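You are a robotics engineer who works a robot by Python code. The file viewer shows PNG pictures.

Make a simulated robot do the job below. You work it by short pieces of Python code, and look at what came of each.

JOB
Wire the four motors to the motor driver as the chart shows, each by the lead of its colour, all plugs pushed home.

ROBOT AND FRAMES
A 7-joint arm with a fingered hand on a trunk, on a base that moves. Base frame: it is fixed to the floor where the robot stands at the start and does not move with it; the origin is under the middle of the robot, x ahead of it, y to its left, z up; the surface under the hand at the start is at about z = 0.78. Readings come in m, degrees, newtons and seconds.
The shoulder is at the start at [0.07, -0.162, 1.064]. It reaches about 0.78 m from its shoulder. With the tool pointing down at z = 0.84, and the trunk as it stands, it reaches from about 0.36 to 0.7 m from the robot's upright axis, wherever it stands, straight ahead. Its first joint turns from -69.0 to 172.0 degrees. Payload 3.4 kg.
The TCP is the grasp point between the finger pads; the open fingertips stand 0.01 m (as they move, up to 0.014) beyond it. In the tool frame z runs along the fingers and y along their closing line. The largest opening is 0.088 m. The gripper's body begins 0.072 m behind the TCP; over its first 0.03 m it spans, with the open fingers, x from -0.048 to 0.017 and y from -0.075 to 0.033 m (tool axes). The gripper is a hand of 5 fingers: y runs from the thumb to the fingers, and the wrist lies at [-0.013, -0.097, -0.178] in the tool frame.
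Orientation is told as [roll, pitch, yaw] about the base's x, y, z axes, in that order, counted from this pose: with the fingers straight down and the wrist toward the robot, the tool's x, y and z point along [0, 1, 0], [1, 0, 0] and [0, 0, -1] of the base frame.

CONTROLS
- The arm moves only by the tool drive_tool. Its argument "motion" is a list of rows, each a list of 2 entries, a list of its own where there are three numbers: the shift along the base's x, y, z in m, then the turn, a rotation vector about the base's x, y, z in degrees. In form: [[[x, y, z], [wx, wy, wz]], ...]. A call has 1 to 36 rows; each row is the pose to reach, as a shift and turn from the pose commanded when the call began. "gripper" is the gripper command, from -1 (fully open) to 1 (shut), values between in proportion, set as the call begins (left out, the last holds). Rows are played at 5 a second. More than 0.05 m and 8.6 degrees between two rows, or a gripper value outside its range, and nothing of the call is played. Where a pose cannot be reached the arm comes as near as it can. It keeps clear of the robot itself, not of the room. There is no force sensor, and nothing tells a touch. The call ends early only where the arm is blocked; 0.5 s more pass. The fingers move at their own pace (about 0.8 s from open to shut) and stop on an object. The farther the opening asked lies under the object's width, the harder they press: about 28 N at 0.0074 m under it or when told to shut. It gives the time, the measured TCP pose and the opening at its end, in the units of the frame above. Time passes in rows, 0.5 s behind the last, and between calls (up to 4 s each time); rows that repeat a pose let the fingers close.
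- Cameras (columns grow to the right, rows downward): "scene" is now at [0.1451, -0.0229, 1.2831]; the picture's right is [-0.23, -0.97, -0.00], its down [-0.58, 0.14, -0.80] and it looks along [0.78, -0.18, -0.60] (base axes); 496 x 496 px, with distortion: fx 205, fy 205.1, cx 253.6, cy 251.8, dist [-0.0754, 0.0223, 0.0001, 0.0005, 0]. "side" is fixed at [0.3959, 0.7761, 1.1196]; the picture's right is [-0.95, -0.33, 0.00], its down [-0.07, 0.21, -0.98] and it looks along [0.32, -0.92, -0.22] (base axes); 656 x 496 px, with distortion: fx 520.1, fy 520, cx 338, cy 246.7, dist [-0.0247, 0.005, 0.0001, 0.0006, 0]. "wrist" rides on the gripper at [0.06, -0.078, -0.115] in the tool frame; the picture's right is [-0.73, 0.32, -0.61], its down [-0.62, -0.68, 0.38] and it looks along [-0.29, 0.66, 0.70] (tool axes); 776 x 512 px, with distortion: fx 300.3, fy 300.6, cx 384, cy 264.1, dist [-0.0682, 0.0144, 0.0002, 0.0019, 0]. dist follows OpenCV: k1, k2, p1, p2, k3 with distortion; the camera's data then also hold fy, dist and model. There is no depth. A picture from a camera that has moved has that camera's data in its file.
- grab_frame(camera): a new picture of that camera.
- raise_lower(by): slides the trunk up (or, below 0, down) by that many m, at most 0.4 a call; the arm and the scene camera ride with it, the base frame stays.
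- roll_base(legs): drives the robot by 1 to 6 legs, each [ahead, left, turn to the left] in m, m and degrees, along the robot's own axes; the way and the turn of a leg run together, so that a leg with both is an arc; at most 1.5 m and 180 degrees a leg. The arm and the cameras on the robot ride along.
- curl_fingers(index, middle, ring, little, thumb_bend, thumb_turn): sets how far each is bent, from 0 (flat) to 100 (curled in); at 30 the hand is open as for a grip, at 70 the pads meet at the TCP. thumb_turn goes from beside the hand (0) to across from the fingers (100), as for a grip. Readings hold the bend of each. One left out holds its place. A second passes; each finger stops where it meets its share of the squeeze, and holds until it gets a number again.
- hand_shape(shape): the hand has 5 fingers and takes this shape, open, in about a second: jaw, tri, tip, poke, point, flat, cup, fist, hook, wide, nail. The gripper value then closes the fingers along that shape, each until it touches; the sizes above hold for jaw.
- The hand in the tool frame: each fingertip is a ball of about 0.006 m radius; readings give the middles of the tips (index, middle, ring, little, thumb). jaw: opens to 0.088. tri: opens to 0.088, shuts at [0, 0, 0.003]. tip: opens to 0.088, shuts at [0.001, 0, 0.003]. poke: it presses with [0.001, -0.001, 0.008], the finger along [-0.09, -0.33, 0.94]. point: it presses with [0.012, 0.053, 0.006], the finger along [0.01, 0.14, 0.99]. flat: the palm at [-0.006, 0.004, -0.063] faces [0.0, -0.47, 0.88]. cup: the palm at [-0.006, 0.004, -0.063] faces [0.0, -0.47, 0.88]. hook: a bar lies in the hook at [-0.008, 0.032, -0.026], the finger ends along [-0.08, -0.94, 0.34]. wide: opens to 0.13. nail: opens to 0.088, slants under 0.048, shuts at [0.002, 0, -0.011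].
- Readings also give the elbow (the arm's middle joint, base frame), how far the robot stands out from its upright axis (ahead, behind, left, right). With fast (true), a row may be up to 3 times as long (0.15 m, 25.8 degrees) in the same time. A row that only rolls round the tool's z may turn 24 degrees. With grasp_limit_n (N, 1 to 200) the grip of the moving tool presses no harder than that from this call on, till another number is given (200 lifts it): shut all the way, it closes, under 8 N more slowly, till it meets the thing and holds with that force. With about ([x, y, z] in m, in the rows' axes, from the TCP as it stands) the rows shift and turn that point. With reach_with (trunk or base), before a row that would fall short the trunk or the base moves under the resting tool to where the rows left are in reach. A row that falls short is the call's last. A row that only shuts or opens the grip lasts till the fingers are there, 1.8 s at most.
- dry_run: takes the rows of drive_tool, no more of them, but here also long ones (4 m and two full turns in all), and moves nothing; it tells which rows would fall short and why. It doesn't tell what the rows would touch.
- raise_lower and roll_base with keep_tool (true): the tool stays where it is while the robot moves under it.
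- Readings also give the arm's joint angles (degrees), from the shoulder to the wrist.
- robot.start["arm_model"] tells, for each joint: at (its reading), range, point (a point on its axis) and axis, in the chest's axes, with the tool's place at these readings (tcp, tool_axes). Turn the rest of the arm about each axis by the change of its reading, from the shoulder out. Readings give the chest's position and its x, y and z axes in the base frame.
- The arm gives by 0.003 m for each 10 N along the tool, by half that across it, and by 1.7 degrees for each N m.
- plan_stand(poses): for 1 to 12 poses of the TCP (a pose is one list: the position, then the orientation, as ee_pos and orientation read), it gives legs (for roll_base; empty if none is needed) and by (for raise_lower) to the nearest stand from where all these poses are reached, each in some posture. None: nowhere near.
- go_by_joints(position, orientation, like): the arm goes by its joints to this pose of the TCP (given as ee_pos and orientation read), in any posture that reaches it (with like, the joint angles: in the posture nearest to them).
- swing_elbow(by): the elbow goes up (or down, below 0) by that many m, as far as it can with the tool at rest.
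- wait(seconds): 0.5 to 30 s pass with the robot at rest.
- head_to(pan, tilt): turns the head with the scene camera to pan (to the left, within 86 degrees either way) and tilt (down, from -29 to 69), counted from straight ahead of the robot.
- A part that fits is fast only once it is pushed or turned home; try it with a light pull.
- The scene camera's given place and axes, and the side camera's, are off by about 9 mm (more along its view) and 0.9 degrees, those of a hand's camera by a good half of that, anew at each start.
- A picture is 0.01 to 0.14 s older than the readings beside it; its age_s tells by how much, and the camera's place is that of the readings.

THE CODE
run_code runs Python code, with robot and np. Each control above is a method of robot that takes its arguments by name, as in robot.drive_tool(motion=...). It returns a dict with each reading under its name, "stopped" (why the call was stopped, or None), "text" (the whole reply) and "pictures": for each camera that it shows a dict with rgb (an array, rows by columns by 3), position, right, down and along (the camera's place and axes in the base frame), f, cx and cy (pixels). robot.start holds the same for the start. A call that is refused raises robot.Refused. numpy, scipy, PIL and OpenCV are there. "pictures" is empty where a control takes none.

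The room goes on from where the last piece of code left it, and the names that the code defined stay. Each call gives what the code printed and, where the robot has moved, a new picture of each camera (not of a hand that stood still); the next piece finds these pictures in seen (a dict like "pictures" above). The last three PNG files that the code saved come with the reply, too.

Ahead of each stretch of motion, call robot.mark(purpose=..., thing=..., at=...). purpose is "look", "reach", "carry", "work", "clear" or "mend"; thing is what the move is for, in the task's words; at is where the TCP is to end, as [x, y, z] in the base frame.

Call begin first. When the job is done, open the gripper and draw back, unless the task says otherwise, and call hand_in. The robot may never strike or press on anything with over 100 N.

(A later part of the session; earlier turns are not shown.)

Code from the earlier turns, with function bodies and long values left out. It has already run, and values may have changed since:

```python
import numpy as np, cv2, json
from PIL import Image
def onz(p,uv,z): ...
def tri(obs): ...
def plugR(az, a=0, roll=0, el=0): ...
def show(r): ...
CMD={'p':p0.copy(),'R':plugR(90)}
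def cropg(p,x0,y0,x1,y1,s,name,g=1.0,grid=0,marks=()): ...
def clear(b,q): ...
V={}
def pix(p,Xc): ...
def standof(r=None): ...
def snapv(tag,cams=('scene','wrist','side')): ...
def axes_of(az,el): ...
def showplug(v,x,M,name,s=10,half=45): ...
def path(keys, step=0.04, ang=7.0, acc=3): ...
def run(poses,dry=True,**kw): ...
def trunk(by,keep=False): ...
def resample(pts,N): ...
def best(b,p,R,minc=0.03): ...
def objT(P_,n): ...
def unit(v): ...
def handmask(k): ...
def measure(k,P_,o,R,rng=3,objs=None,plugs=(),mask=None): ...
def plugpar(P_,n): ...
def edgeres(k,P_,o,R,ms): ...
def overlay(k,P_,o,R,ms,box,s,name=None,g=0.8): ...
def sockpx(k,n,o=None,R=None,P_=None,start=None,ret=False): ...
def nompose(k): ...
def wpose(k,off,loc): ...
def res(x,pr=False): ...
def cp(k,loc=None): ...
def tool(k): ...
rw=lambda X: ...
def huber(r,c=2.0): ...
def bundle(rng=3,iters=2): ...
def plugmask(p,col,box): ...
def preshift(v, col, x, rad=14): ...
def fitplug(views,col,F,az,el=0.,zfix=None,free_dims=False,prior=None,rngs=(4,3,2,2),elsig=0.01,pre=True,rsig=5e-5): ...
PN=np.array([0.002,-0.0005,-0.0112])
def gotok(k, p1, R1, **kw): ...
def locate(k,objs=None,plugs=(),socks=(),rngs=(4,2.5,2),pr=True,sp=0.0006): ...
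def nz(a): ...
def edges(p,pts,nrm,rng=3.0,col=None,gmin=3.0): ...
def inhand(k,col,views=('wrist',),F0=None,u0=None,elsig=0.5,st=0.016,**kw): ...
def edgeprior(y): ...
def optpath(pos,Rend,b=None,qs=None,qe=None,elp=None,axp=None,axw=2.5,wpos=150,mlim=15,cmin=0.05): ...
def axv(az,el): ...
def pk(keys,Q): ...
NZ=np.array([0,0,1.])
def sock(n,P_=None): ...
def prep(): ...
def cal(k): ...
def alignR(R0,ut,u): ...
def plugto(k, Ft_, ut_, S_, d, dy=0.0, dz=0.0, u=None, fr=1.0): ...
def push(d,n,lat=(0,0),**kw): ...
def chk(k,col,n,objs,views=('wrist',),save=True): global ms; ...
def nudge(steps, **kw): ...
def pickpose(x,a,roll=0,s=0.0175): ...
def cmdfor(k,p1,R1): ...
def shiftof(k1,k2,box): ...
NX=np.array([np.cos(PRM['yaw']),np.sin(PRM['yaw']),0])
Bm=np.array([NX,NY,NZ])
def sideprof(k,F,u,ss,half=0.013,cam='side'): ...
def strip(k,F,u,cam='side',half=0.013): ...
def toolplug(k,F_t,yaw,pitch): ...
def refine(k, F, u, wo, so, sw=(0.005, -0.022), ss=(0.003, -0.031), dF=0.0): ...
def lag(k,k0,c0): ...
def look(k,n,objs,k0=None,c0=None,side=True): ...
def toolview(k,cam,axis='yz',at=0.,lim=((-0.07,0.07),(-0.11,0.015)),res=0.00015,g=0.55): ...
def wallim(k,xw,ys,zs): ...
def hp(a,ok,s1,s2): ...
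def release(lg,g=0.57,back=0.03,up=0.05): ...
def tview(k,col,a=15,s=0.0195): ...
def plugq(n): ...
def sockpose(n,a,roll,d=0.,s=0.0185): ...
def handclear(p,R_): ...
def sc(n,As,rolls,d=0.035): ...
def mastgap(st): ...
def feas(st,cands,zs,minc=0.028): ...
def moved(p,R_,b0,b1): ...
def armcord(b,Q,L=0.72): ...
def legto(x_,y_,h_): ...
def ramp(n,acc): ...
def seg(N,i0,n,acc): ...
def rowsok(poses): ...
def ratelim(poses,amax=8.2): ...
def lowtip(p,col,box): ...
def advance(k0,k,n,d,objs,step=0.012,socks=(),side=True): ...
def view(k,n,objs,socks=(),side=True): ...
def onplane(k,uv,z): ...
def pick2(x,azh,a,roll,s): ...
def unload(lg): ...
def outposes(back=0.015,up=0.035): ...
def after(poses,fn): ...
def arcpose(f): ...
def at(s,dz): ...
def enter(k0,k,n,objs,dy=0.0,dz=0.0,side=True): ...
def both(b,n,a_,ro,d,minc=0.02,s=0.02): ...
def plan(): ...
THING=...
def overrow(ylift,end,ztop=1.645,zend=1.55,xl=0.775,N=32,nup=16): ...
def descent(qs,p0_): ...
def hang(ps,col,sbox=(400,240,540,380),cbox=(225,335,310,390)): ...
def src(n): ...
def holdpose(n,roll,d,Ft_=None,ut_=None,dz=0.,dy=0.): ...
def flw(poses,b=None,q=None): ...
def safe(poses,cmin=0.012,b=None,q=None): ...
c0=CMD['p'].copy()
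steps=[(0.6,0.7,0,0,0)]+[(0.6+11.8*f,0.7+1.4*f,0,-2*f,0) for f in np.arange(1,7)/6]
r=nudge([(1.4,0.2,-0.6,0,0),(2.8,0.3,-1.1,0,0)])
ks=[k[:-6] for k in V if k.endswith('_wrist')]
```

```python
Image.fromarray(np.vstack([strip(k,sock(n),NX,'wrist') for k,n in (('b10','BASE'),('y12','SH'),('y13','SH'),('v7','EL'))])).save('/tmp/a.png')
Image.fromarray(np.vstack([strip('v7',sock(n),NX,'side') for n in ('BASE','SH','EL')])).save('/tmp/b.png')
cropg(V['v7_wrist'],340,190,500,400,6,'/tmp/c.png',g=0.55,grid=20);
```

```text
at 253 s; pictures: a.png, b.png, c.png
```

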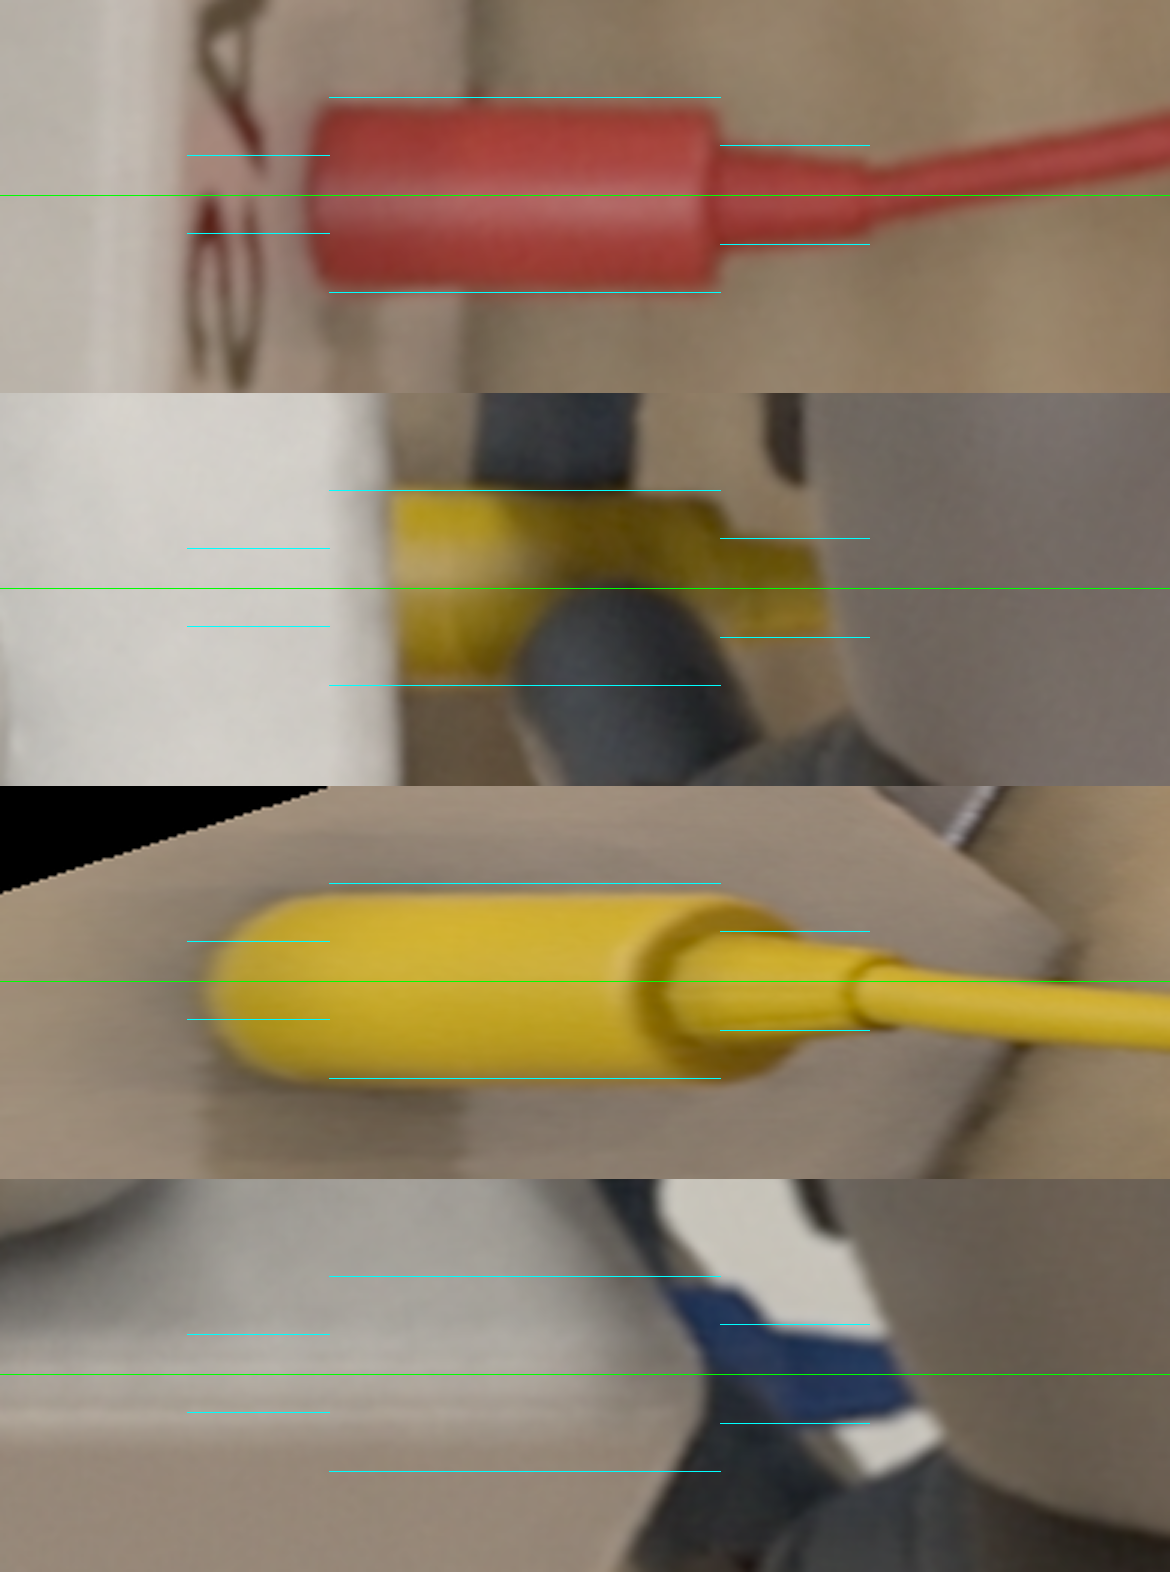

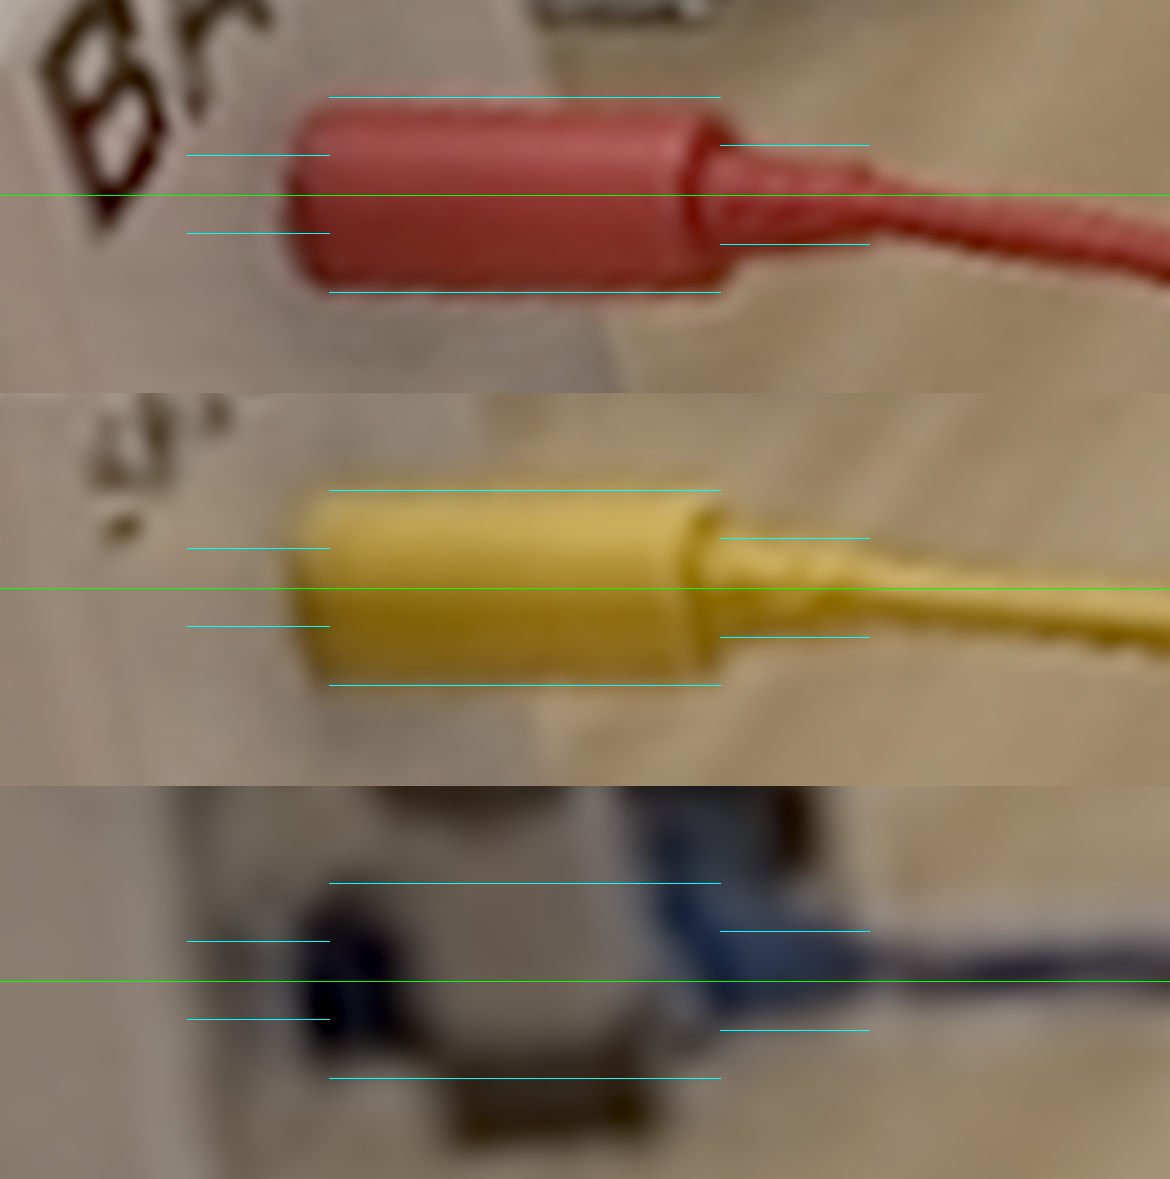

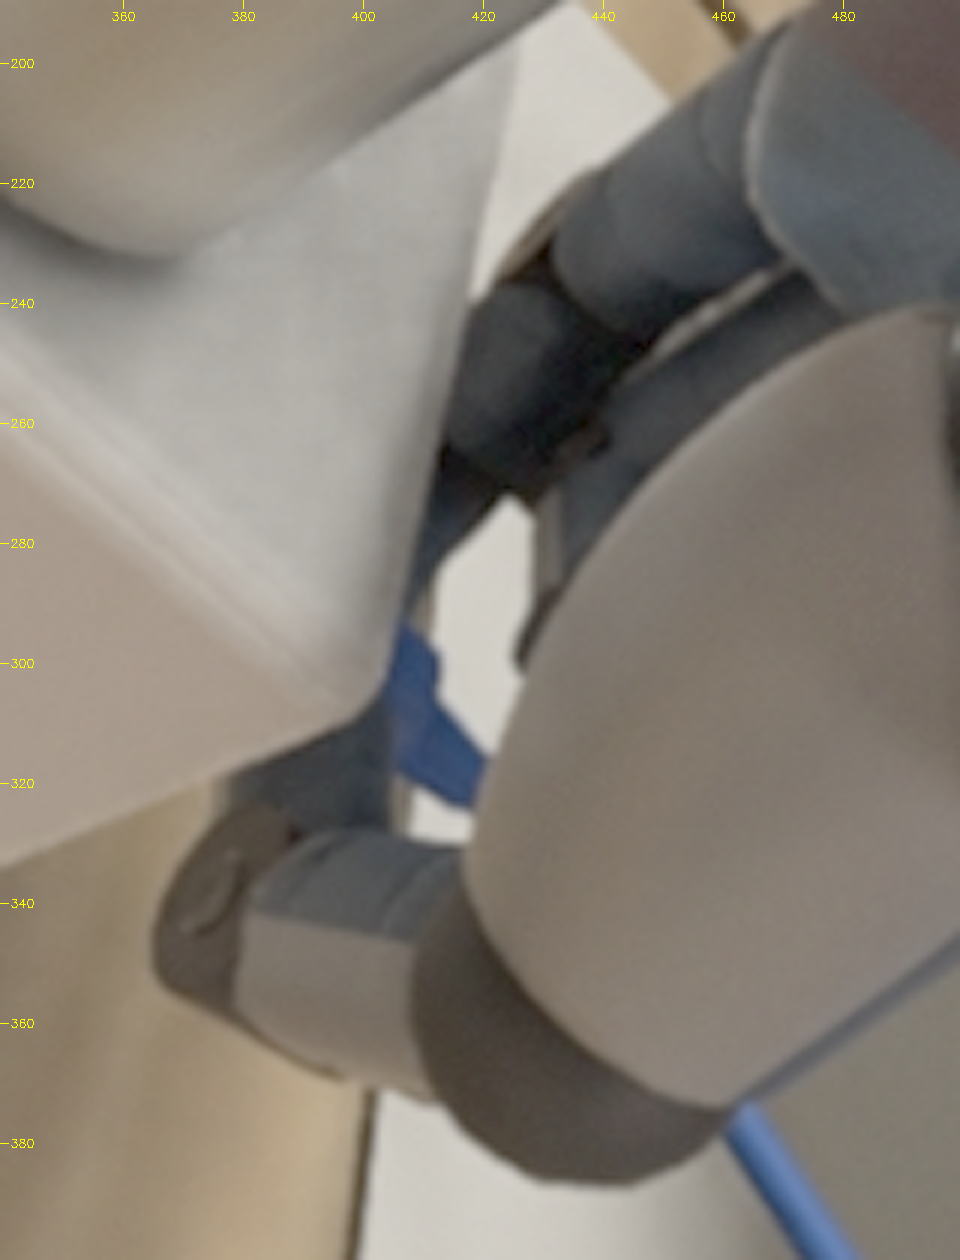

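```python
r=nudge([(0.5,-0.6,-0.6,0,0),(1.0,-1.2,-1.2,0,0)]);look('v8','EL',('EL','CL'),'v5',c0)
Image.fromarray(np.vstack([strip(k,sock('EL'),NX,'wrist') for k in ('v7','v8')])).save('/tmp/b.png')
```

```text
locate v8_wrist [ 0.71 -0.82 -0.66] [-0.05  0.14  0.11] sd [0.09 0.1  0.12] n 215 med 0.43
rigid front rel [ 4.5 -0.6 -0.8] tips [[0.003, 0.0072, -0.0109], [0.001, -0.0089, -0.0118]] 0.004
lag [ 4.9  0.1 -1.5]
at 254 s; pictures: scene, wrist, side, a.png, b.png
```

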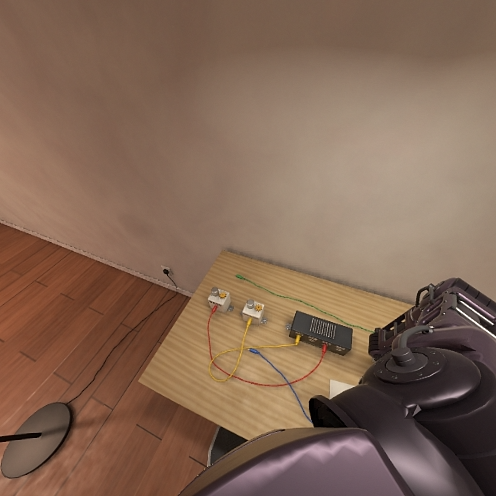

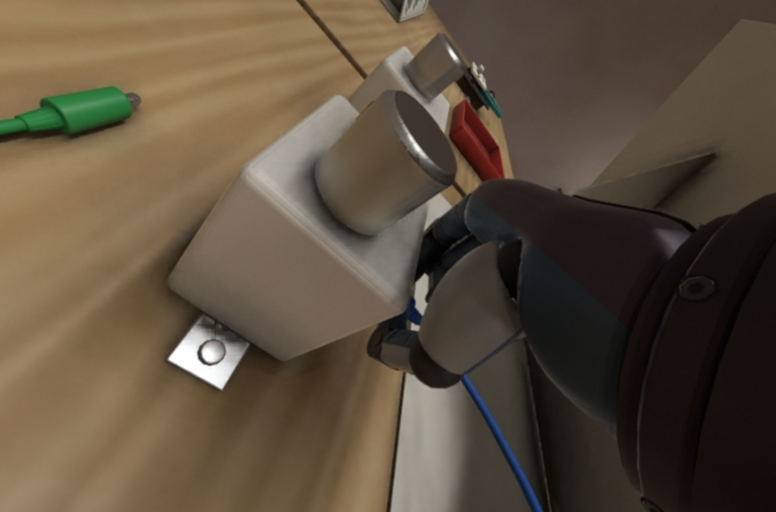

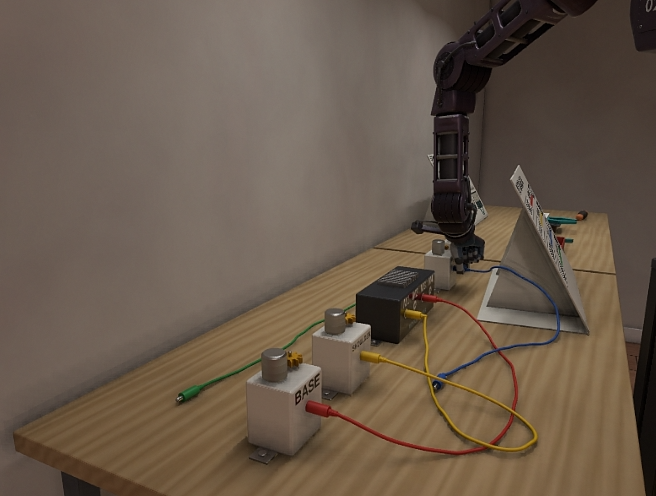

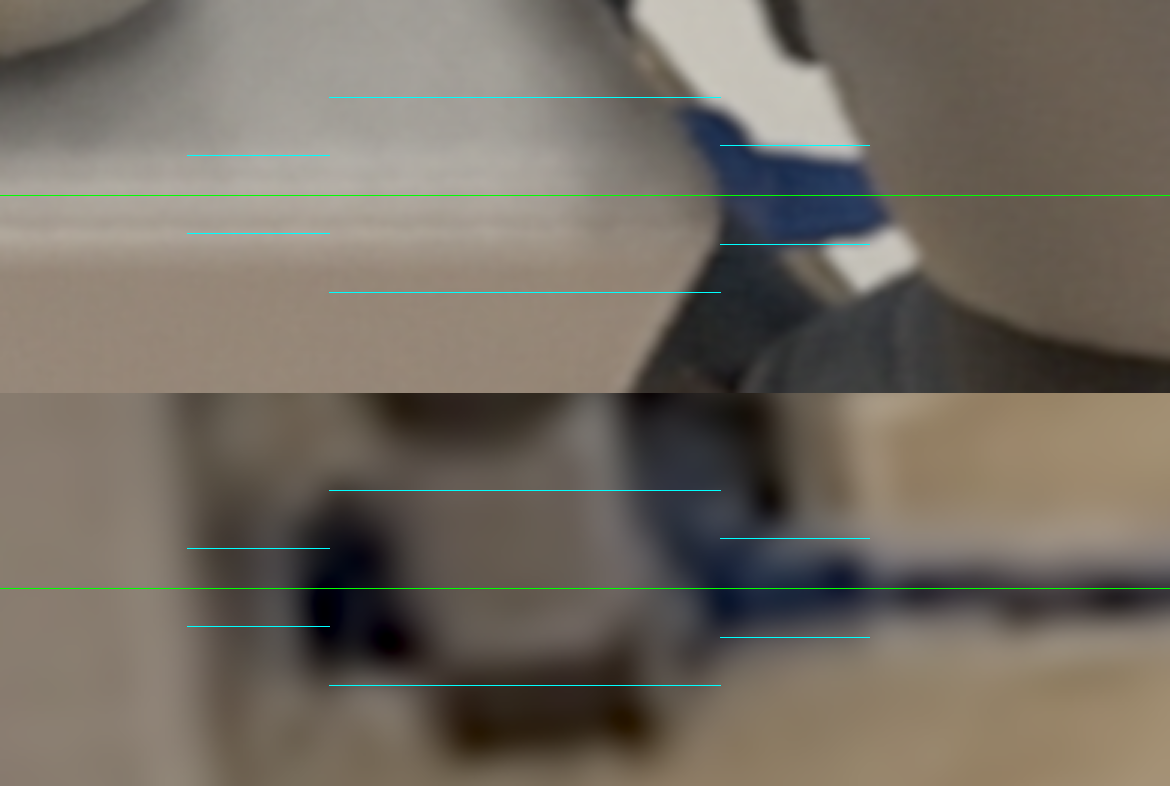

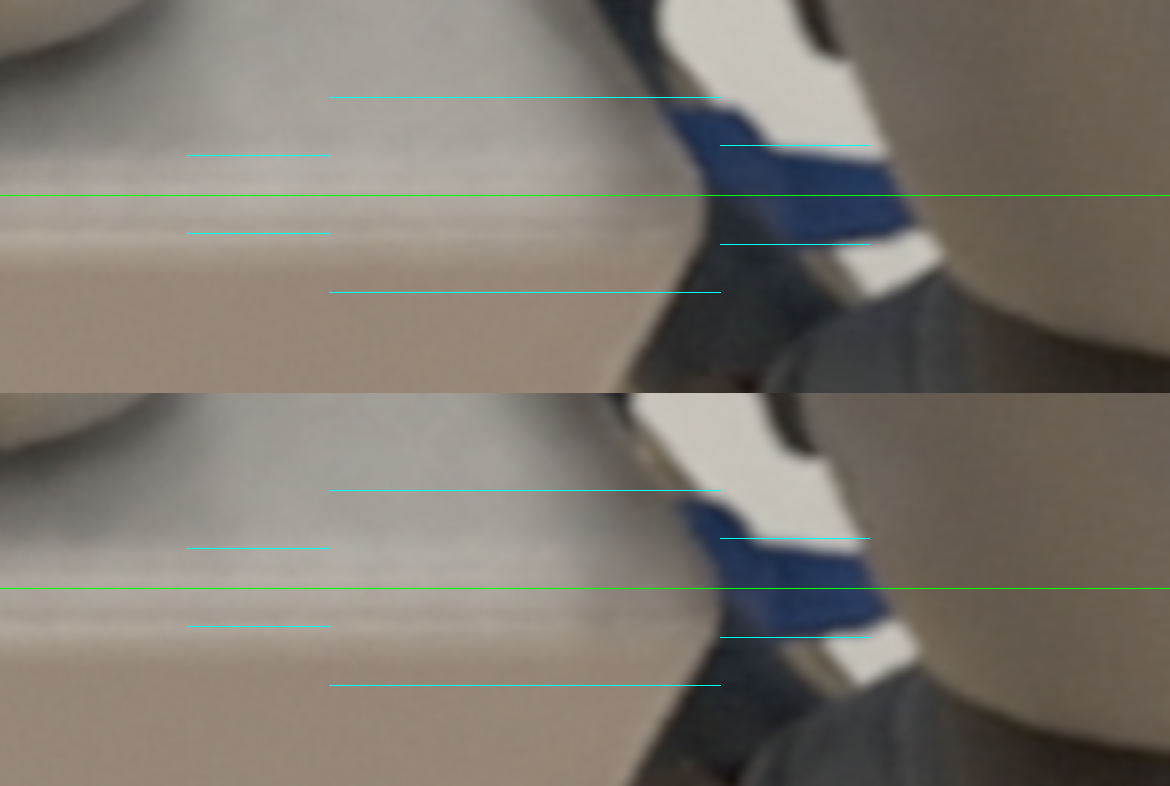

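```python
ps=snapv('v9')
cropg(ps['scene'],200,300,340,430,8,'/tmp/a.png',g=0.8,grid=10);cropg(ps['side'],390,290,570,440,7,'/tmp/b.png',g=0.8,grid=10);
```

```text
at 254 s; pictures: a.png, b.png
```

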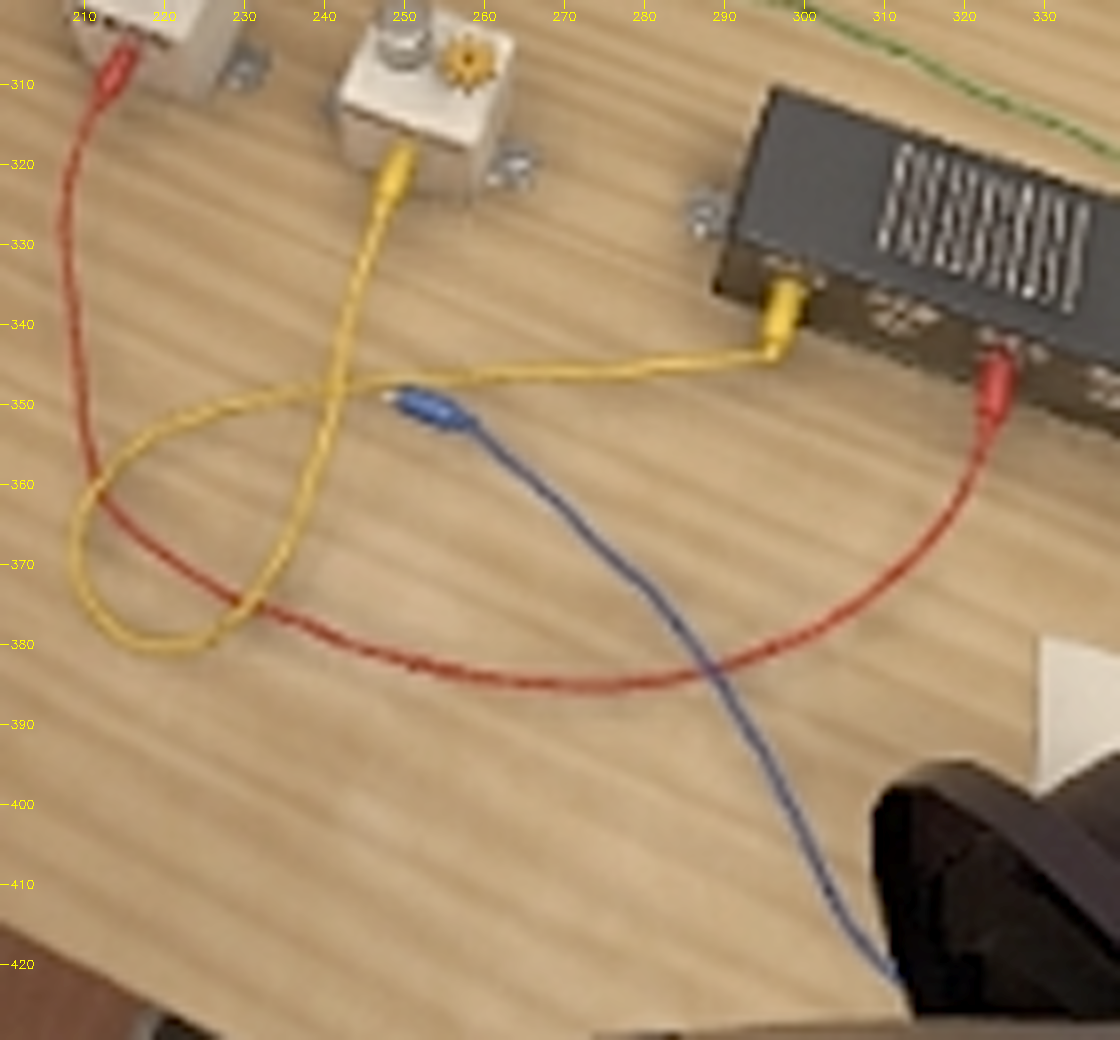

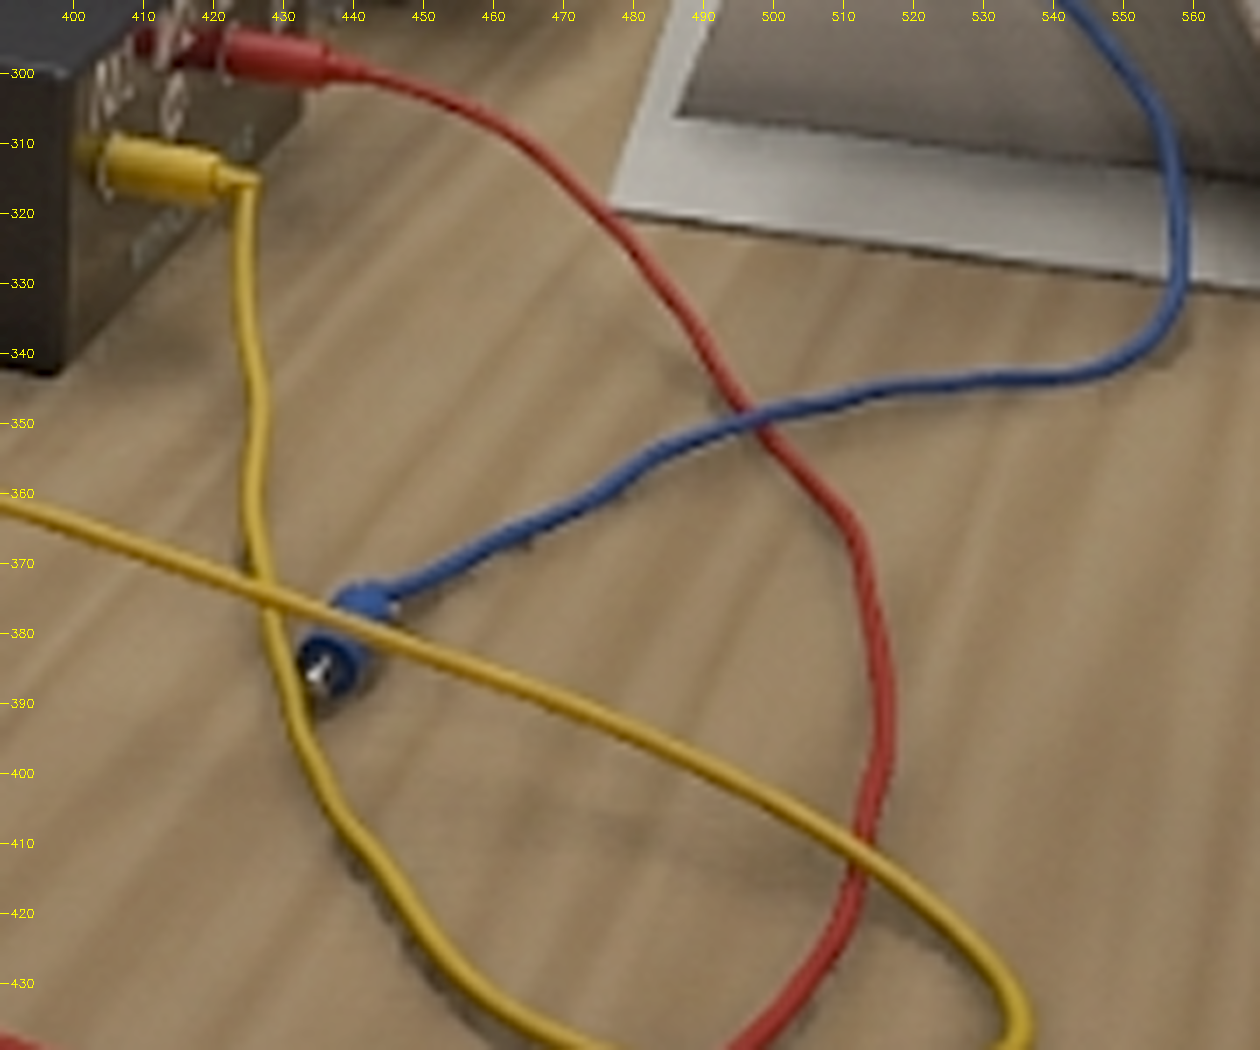

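```python
cs,cc_=cal('v9_side'),cal('v9_scene')
print('front',tri([(cs,(436,385)),(cc_,(249.6,349.3))]),onz(cs,(436,385),0.7865),onz(cc_,(249.6,349.3),0.7865))
print('rear',onz(cs,(441.5,377),0.7865),onz(cc_,(256.3,351.5),0.7865))
print('yellow',[onz(cc_,uv,0.783).round(3) for uv in ((235,348.5),(250,347),(260,346.3),(270,346),(280,345.5))])
print('blue',[onz(cc_,uv,0.783).round(3) for uv in ((259,353),(270,363),(281,374),(288.5,383),(296,396),(303,412),(311,421))])
b=standof()
for az_ in (50,60,70,80):
    for a_ in (-5,0,6):
        o=[]
        for cz in (1.25,1.32,1.375,1.43):
            xx=np.r_[0.478,0.112,0.7865,np.radians(az_)]
            v=[best((*b[:3],cz),*pickpose(xx,a_,ro,0.02)) for ro in (-10,0,10)];o.append([None if w is None else round(w[0]) for w in v])
        print(az_,a_,o)
for a_ in (-5,0,6):
    print('M4',a_,[[both((*b[:3],cz),'M4',a_,ro,0.03) for ro in (0,10,20)] for cz in (1.25,1.32,1.375,1.43)])
```

```text
front (array([0.4859, 0.1087, 0.7834]), [0.0018, 0.0018]) [0.4832 0.1158 0.7865] [0.4868 0.1084 0.7865]
rear [0.4797 0.0893 0.7865] [0.4857 0.0827 0.7865]
yellow [array([0.476, 0.162, 0.783]), array([0.496, 0.11 , 0.783]), array([0.508, 0.074, 0.783]), array([0.519, 0.038, 0.783]), array([0.53 , 0.003, 0.783])]
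blue [array([0.484, 0.072, 0.783]), array([0.461, 0.026, 0.783]), array([ 0.436, -0.018,  0.783]), array([ 0.415, -0.048,  0.783]), array([ 0.384, -0.078,  0.783]), array([ 0.346, -0.105,  0.783]), array([ 0.329, -0.131,  0.783])]
50 -5 [[None, 3, 6], [None, 4, 10], [1, 7, 13], [10, 13, 19]]
50 0 [[None, 2, 6], [None, 3, 9], [1, 6, 13], [8, 13, 19]]
50 6 [[None, None, 4], [None, 1, 7], [None, 5, 11], [7, 12, 19]]
60 -5 [[None, 1, 6], [None, 3, 9], [0, 6, 13], [7, 13, 19]]
60 0 [[None, None, 5], [None, 2, 9], [None, 5, 13], [7, 12, 19]]
60 6 [[None, None, 4], [None, 0, 7], [None, 4, 12], [6, 12, 15]]
70 -5 [[None, None, 5], [None, 2, 9], [None, 5, 13], [7, 12, 19]]
70 0 [[None, None, 4], [None, 1, 8], [None, 5, 13], [6, 12, 16]]
70 6 [[None, None, 3], [None, None, 7], [None, 4, 11], [6, 11, 11]]
80 -5 [[None, None, 4], [None, 1, 8], [None, 5, 13], [7, 12, 16]]
80 0 [[None, None, 4], [None, 0, 8], [None, 6, 12], [7, 10, 12]]
80 6 [[None, None, 3], [None, None, 7], [None, 5, 7], [4, 5, 6]]
M4 -5 [[(5, 53), (10, 44), (18, 31)], [(12, 53), (20, 47), (29, 34)], [(18, 53), (25, 47), (29, 33)], [(23, 53), (31, 46), (32, 34)]]
M4 0 [[(3, 52), (9, 33), (-84, 18)], [(12, 52), (18, 36), (22, 21)], [(17, 52), (23, 36), (21, 21)], [(23, 52), (29, 36), (23, 21)]]
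M4 6 [[(1, 48), (8, 23), (-86, 3)], [(9, 49), (16, 26), (-86, 3)], [(14, 49), (21, 26), (-87, 6)], [(20, 48), (25, 26), (-86, 7)]]
at 254 s; pictures: none, as the robot has not moved
```

```python
r=unload((5.5,0.6,-1.0))
po=outposes(back=0.012,up=0.04)
po=po+[(po[-1][0]+NZ*0.012,po[-1][1])]
if safe(po,0.02):
    r=run(po,gripper=0.5);show(r)
    r=trunk(0.055);show(r)
    snapv('w1');ms=locate('w1',('EL','CL','DRV'))
    Image.fromarray(np.vstack([strip('w1',sock('EL'),NX,'wrist'),strip('w1',sock('EL'),NX)])).save('/tmp/a.png')
```

```text
chart clearance (0.051, 'fore') 2 end q [  28.   74. -114.   88. -124.   55.    3.] min margin 26 err 0.02
stopped None
time_s 256.5
ee_pos [0.5, -0.3749, 0.8496]
orientation [-5.2, -6.5, -99.4]
gripper_width 0.0222
bend [70.0, 93.0, 95.0, 97.0, 50.0, 100.0]
fingertips [[0.002, 0.0179, -0.0096], [-0.0072, -0.0037, -0.0396], [-0.0214, -0.0051, -0.0468], [-0.0307, -0.0073, -0.052], [0.0023, -0.0167, -0.0114]]
joint angles [28.2, 74.8, -112.9, 88.7, -124.4, 55.3, 2.0]
elbow [0.5215, -0.2898, 1.2775]
robot x, y, heading [0.1445, -0.0202, 40.1]
chest position [0.1487, -0.0211, 1.3741]
stopped None
time_s 257.8
ee_pos [0.4999, -0.3744, 0.9026]
orientation [-5.3, -6.5, -99.4]
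gripper_width 0.0221
bend [70.0, 93.0, 95.0, 97.0, 50.0, 100.0]
fingertips [[0.002, 0.0179, -0.0096], [-0.0072, -0.0037, -0.0396], [-0.0213, -0.0063, -0.0481], [-0.0307, -0.0073, -0.052], [0.0023, -0.0167, -0.0114]]
joint angles [30.0, 75.0, -115.2, 89.2, -124.3, 55.0, 2.5]
elbow [0.5235, -0.2965, 1.33]
robot x, y, heading [0.1446, -0.0201, 40.1]
chest position [0.1499, -0.0231, 1.4266]
locate w1_wrist [ 0.93 -0.26 -0.11] [-0.06  0.12  0.04] sd [0.15 0.16 0.17] n 270 med 0.42
at 258 s; pictures: scene, wrist, side, a.png
```

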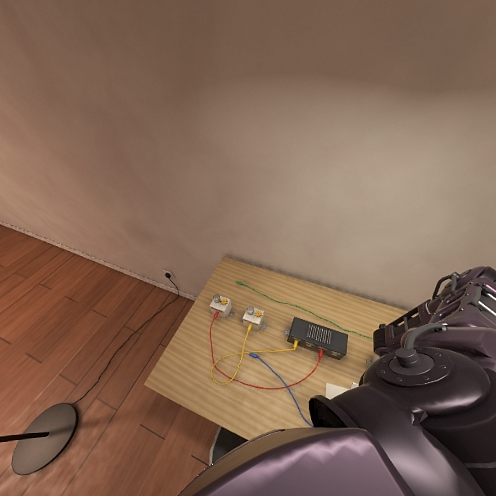

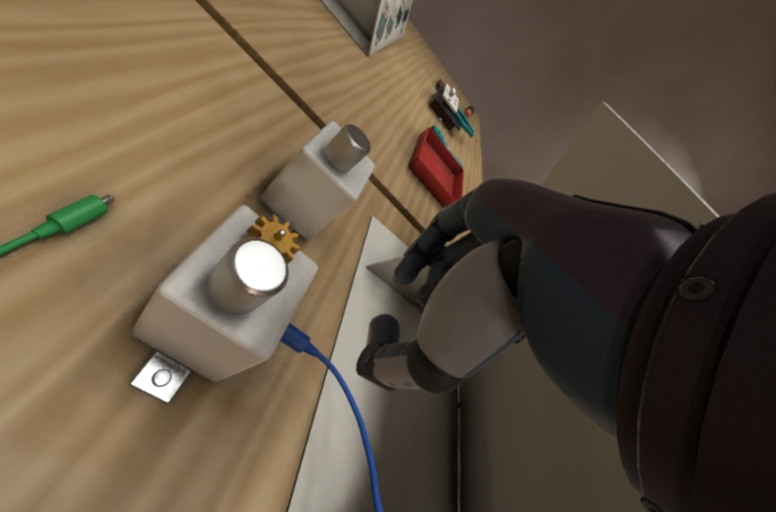

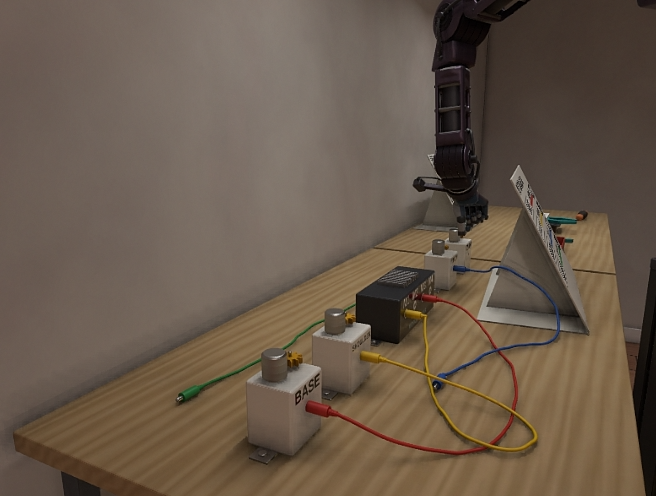

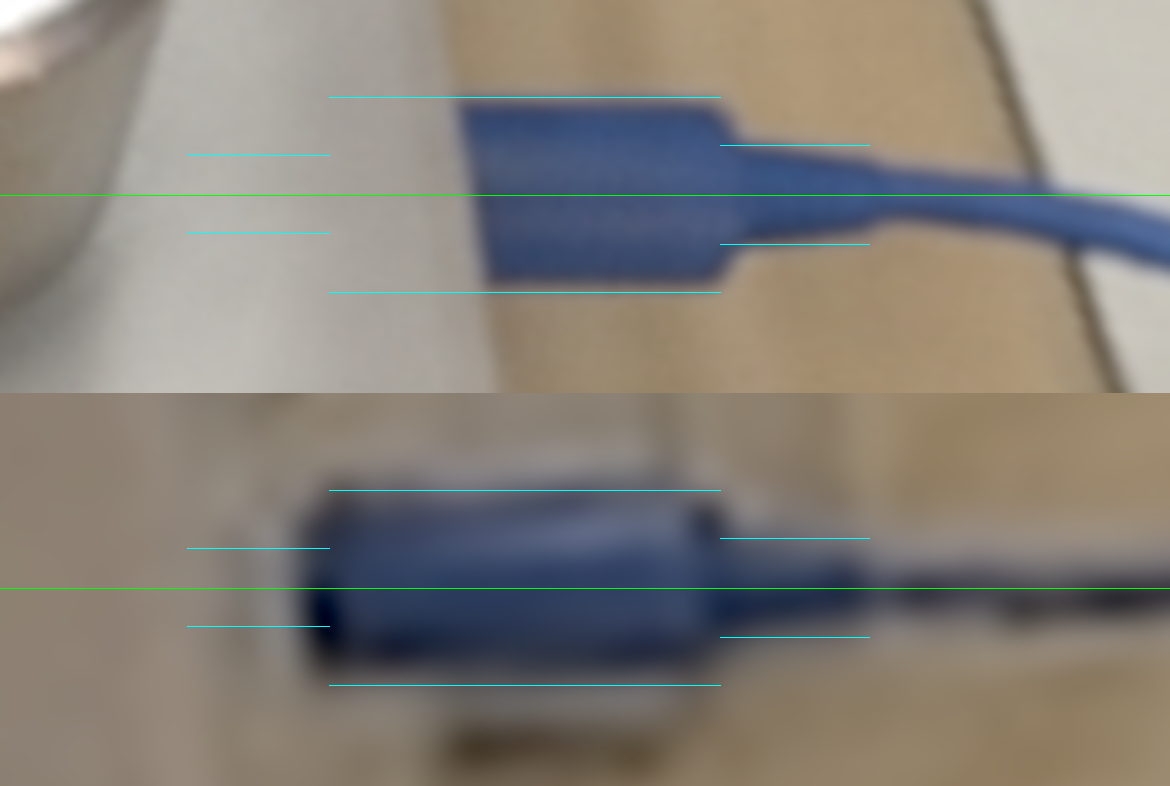

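```python
b=standof()
Rh=plugR(65,0,2);ph=np.array([0.480,0.085,0.7865+0.05])-Rh@PN
pos=resample([(0.515,-0.30,0.93),(0.52,-0.18,0.945),(0.51,-0.06,0.925),(0.49,0.04,0.88),ph],8)
keys,Q=optpath(pos,Rh,b=b,wpos=300,cmin=0.05);pk(keys,Q)
poses=path(keys,step=0.042,ang=7.5,acc=3);print(len(poses),rowsok(poses))
if safe(poses,0.025):
    robot.mark(purpose='reach',thing='blue lead',at=[0.483,0.09,0.777])
    r=run(poses);show(r)
    ps=snapv('w2');ms=locate('w2',('SH','DRV','BASE'))
    cropg(ps['wrist'],200,130,520,450,3.5,'/tmp/a.png',g=0.8,grid=20)
```

```text
[ 0.513 -0.315  0.926] [  40.   78. -116.   99. -122.   60.    1.] az,el [-8. -2.]
[ 0.518 -0.254  0.938] [  48.   78. -118.  106. -121.   63.    0.] az,el [-5. -4.]
[ 0.52  -0.191  0.945] [  54.   74. -120.  110. -121.   65.   -1.] az,el [ 2. -5.]
[ 0.518 -0.128  0.94 ] [  59.   67. -123.  112. -122.   65.   -2.] az,el [11. -6.]
[ 0.511 -0.067  0.927] [  61.   56. -125.  110. -125.   65.   -3.] az,el [23. -5.]
[ 0.501 -0.007  0.907] [  62.   43. -128.  105. -128.   65.   -4.] az,el [36. -3.]
[0.489 0.046 0.874] [  60.   29. -132.   96. -134.   68.   -5.] az,el [51.  1.]
[0.479 0.083 0.825] [  51.   12. -137.   79. -141.   75.   -5.] az,el [66.  5.]
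17 (np.float64(0.04053550311614334), np.float64(7.165161877795866))
chart clearance (0.055, 'hand') 0 end q [  45.   17. -123.   79. -150.   81.  -14.] min margin 0 err 0.03
stopped None
time_s 262.3
ee_pos [0.483, 0.084, 0.8259]
orientation [-0.3, 2.0, -25.1]
gripper_width 0.0222
bend [70.0, 93.0, 95.0, 97.0, 50.0, 100.0]
fingertips [[0.002, 0.0179, -0.0096], [-0.0072, -0.0037, -0.0396], [-0.0213, -0.0063, -0.0481], [-0.0307, -0.0073, -0.052], [0.0023, -0.0167, -0.0114]]
joint angles [48.9, 14.8, -131.5, 78.6, -145.2, 76.9, -9.0]
elbow [0.5099, -0.0045, 1.2142]
robot x, y, heading [0.1446, -0.0201, 40.1]
chest position [0.1486, -0.0191, 1.4282]
locate w2_wrist [-0.9  -0.36  0.43] [-0.05  0.06  0.05] sd [0.21 0.15 0.21] n 175 med 0.39
at 262 s; pictures: scene, wrist, side, a.png
```

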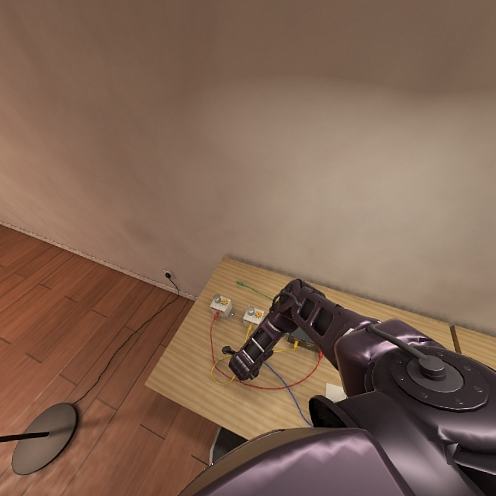

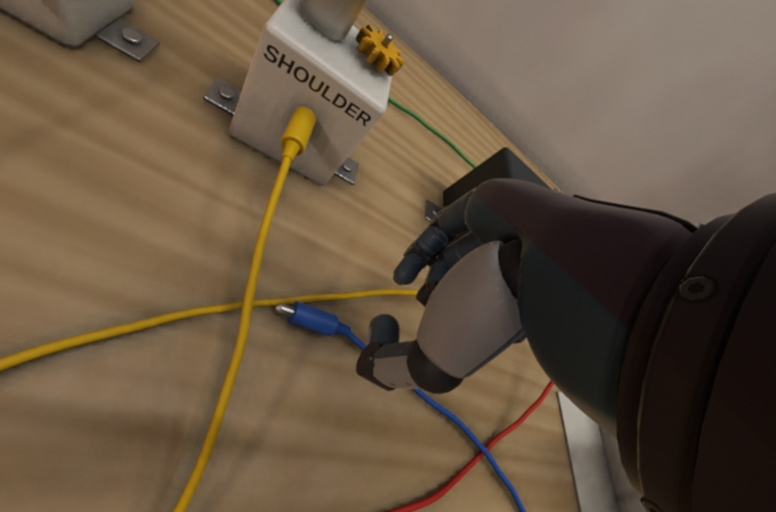

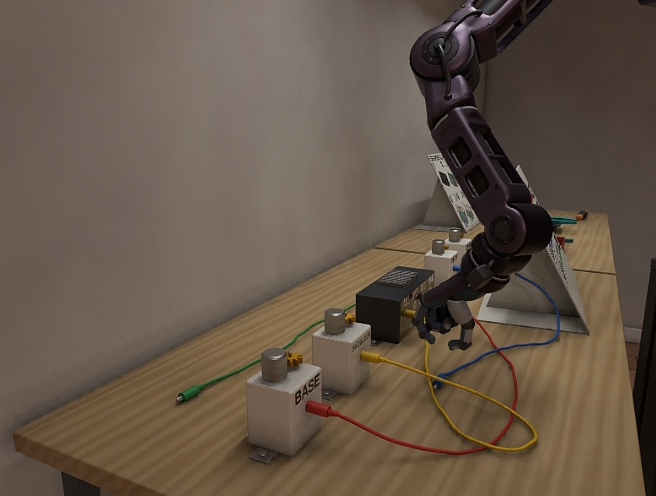

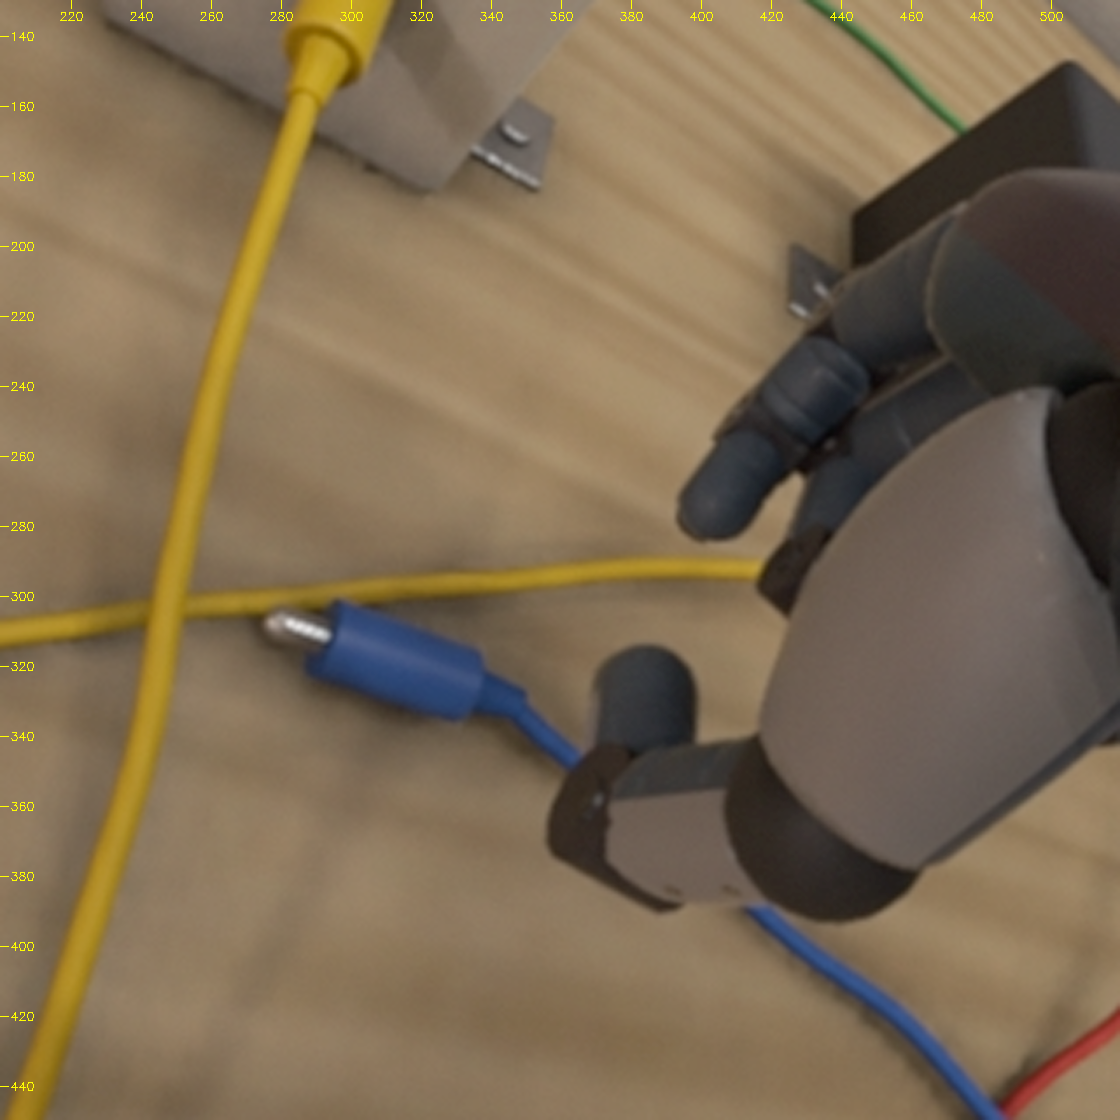

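```python
c=cal('w2_wrist');F0=onz(c,(292,311.5),0.7865);Rr=onz(c,(334,325),0.7865);az0=np.arctan2(*(F0-Rr)[1::-1]);print(F0,np.degrees(az0))
xb,M,rm=fitplug(['w2_wrist'],'blue',F0,az0,0.,zfix=0.7865);print(xb,np.degrees(xb[3]),rm)
def topview(k,cx,cy,half=0.06,z=0.783,res=0.00012,g=0.7):
    p=V[k];o,R=cp(k);a=np.arange(-half,half,res);A,B=np.meshgrid(a,a);X=np.stack([cx-B,cy-A,A*0+z],-1)
    uv=pix(p,(X-o)@R).astype(np.float32);im=cv2.remap(p['rgb'],uv[...,0],uv[...,1],cv2.INTER_CUBIC);im=np.ascontiguousarray((255*(im/255.)**g).astype(np.uint8))
    T=lambda P:(int((cy-P[1]+half)/res),int((cx-P[0]+half)/res))
    for v in np.arange(np.ceil((cx-half)*100)/100,cx+half,0.01): j=T((v,cy))[1];cv2.line(im,(0,j),(12,j),(255,255,0),1);cv2.putText(im,'x%.2f'%v,(14,j+4),0,0.4,(255,255,0),1)
    for v in np.arange(np.ceil((cy-half)*100)/100,cy+half,0.01): i=T((cx,v))[0];cv2.line(im,(i,0),(i,12),(255,255,0),1);cv2.putText(im,'%.2f'%v,(i-14,26),0,0.4,(255,255,0),1)
    return im,T
def drawplug(im,T,x):
    u_,=axes_of(x[3],0)[:1];n_=np.cross(NZ,u_)
    for s0,s1,r_ in ((0.0095,0,0.0026),(0,-0.0258,0.00645),(-0.0258,-0.036,0.003)):
        cv2.polylines(im,[np.array([T(x[:3]+u_*s+n_*r2) for s,r2 in ((s0,r_),(s1,r_),(s1,-r_),(s0,-r_))])],True,(0,255,255),1)
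im,T=topview('w2_wrist',0.485,0.09,z=0.7825);drawplug(im,T,xb)
ub=axes_of(xb[3],0)[0];nb=np.cross(NZ,ub)
for s in (0.021,):
    for d in (-0.0179,-0.014,0.0167): cv2.circle(im,T(xb[:3]-ub*s+nb*d),int(0.006/0.00012),(255,0,255),1)
Image.fromarray(im).save('/tmp/a.png');showplug('w2_wrist',xb,M[0],'/tmp/b.png',s=6,half=60)
```

```text
[0.4826 0.1154 0.7865] 83.79987998673903
[0.4837 0.113  0.7865 1.3801 0.0031 0.026  0.0064] 79.07132302874814 [0.8]
at 262 s; pictures: a.png, b.png
```

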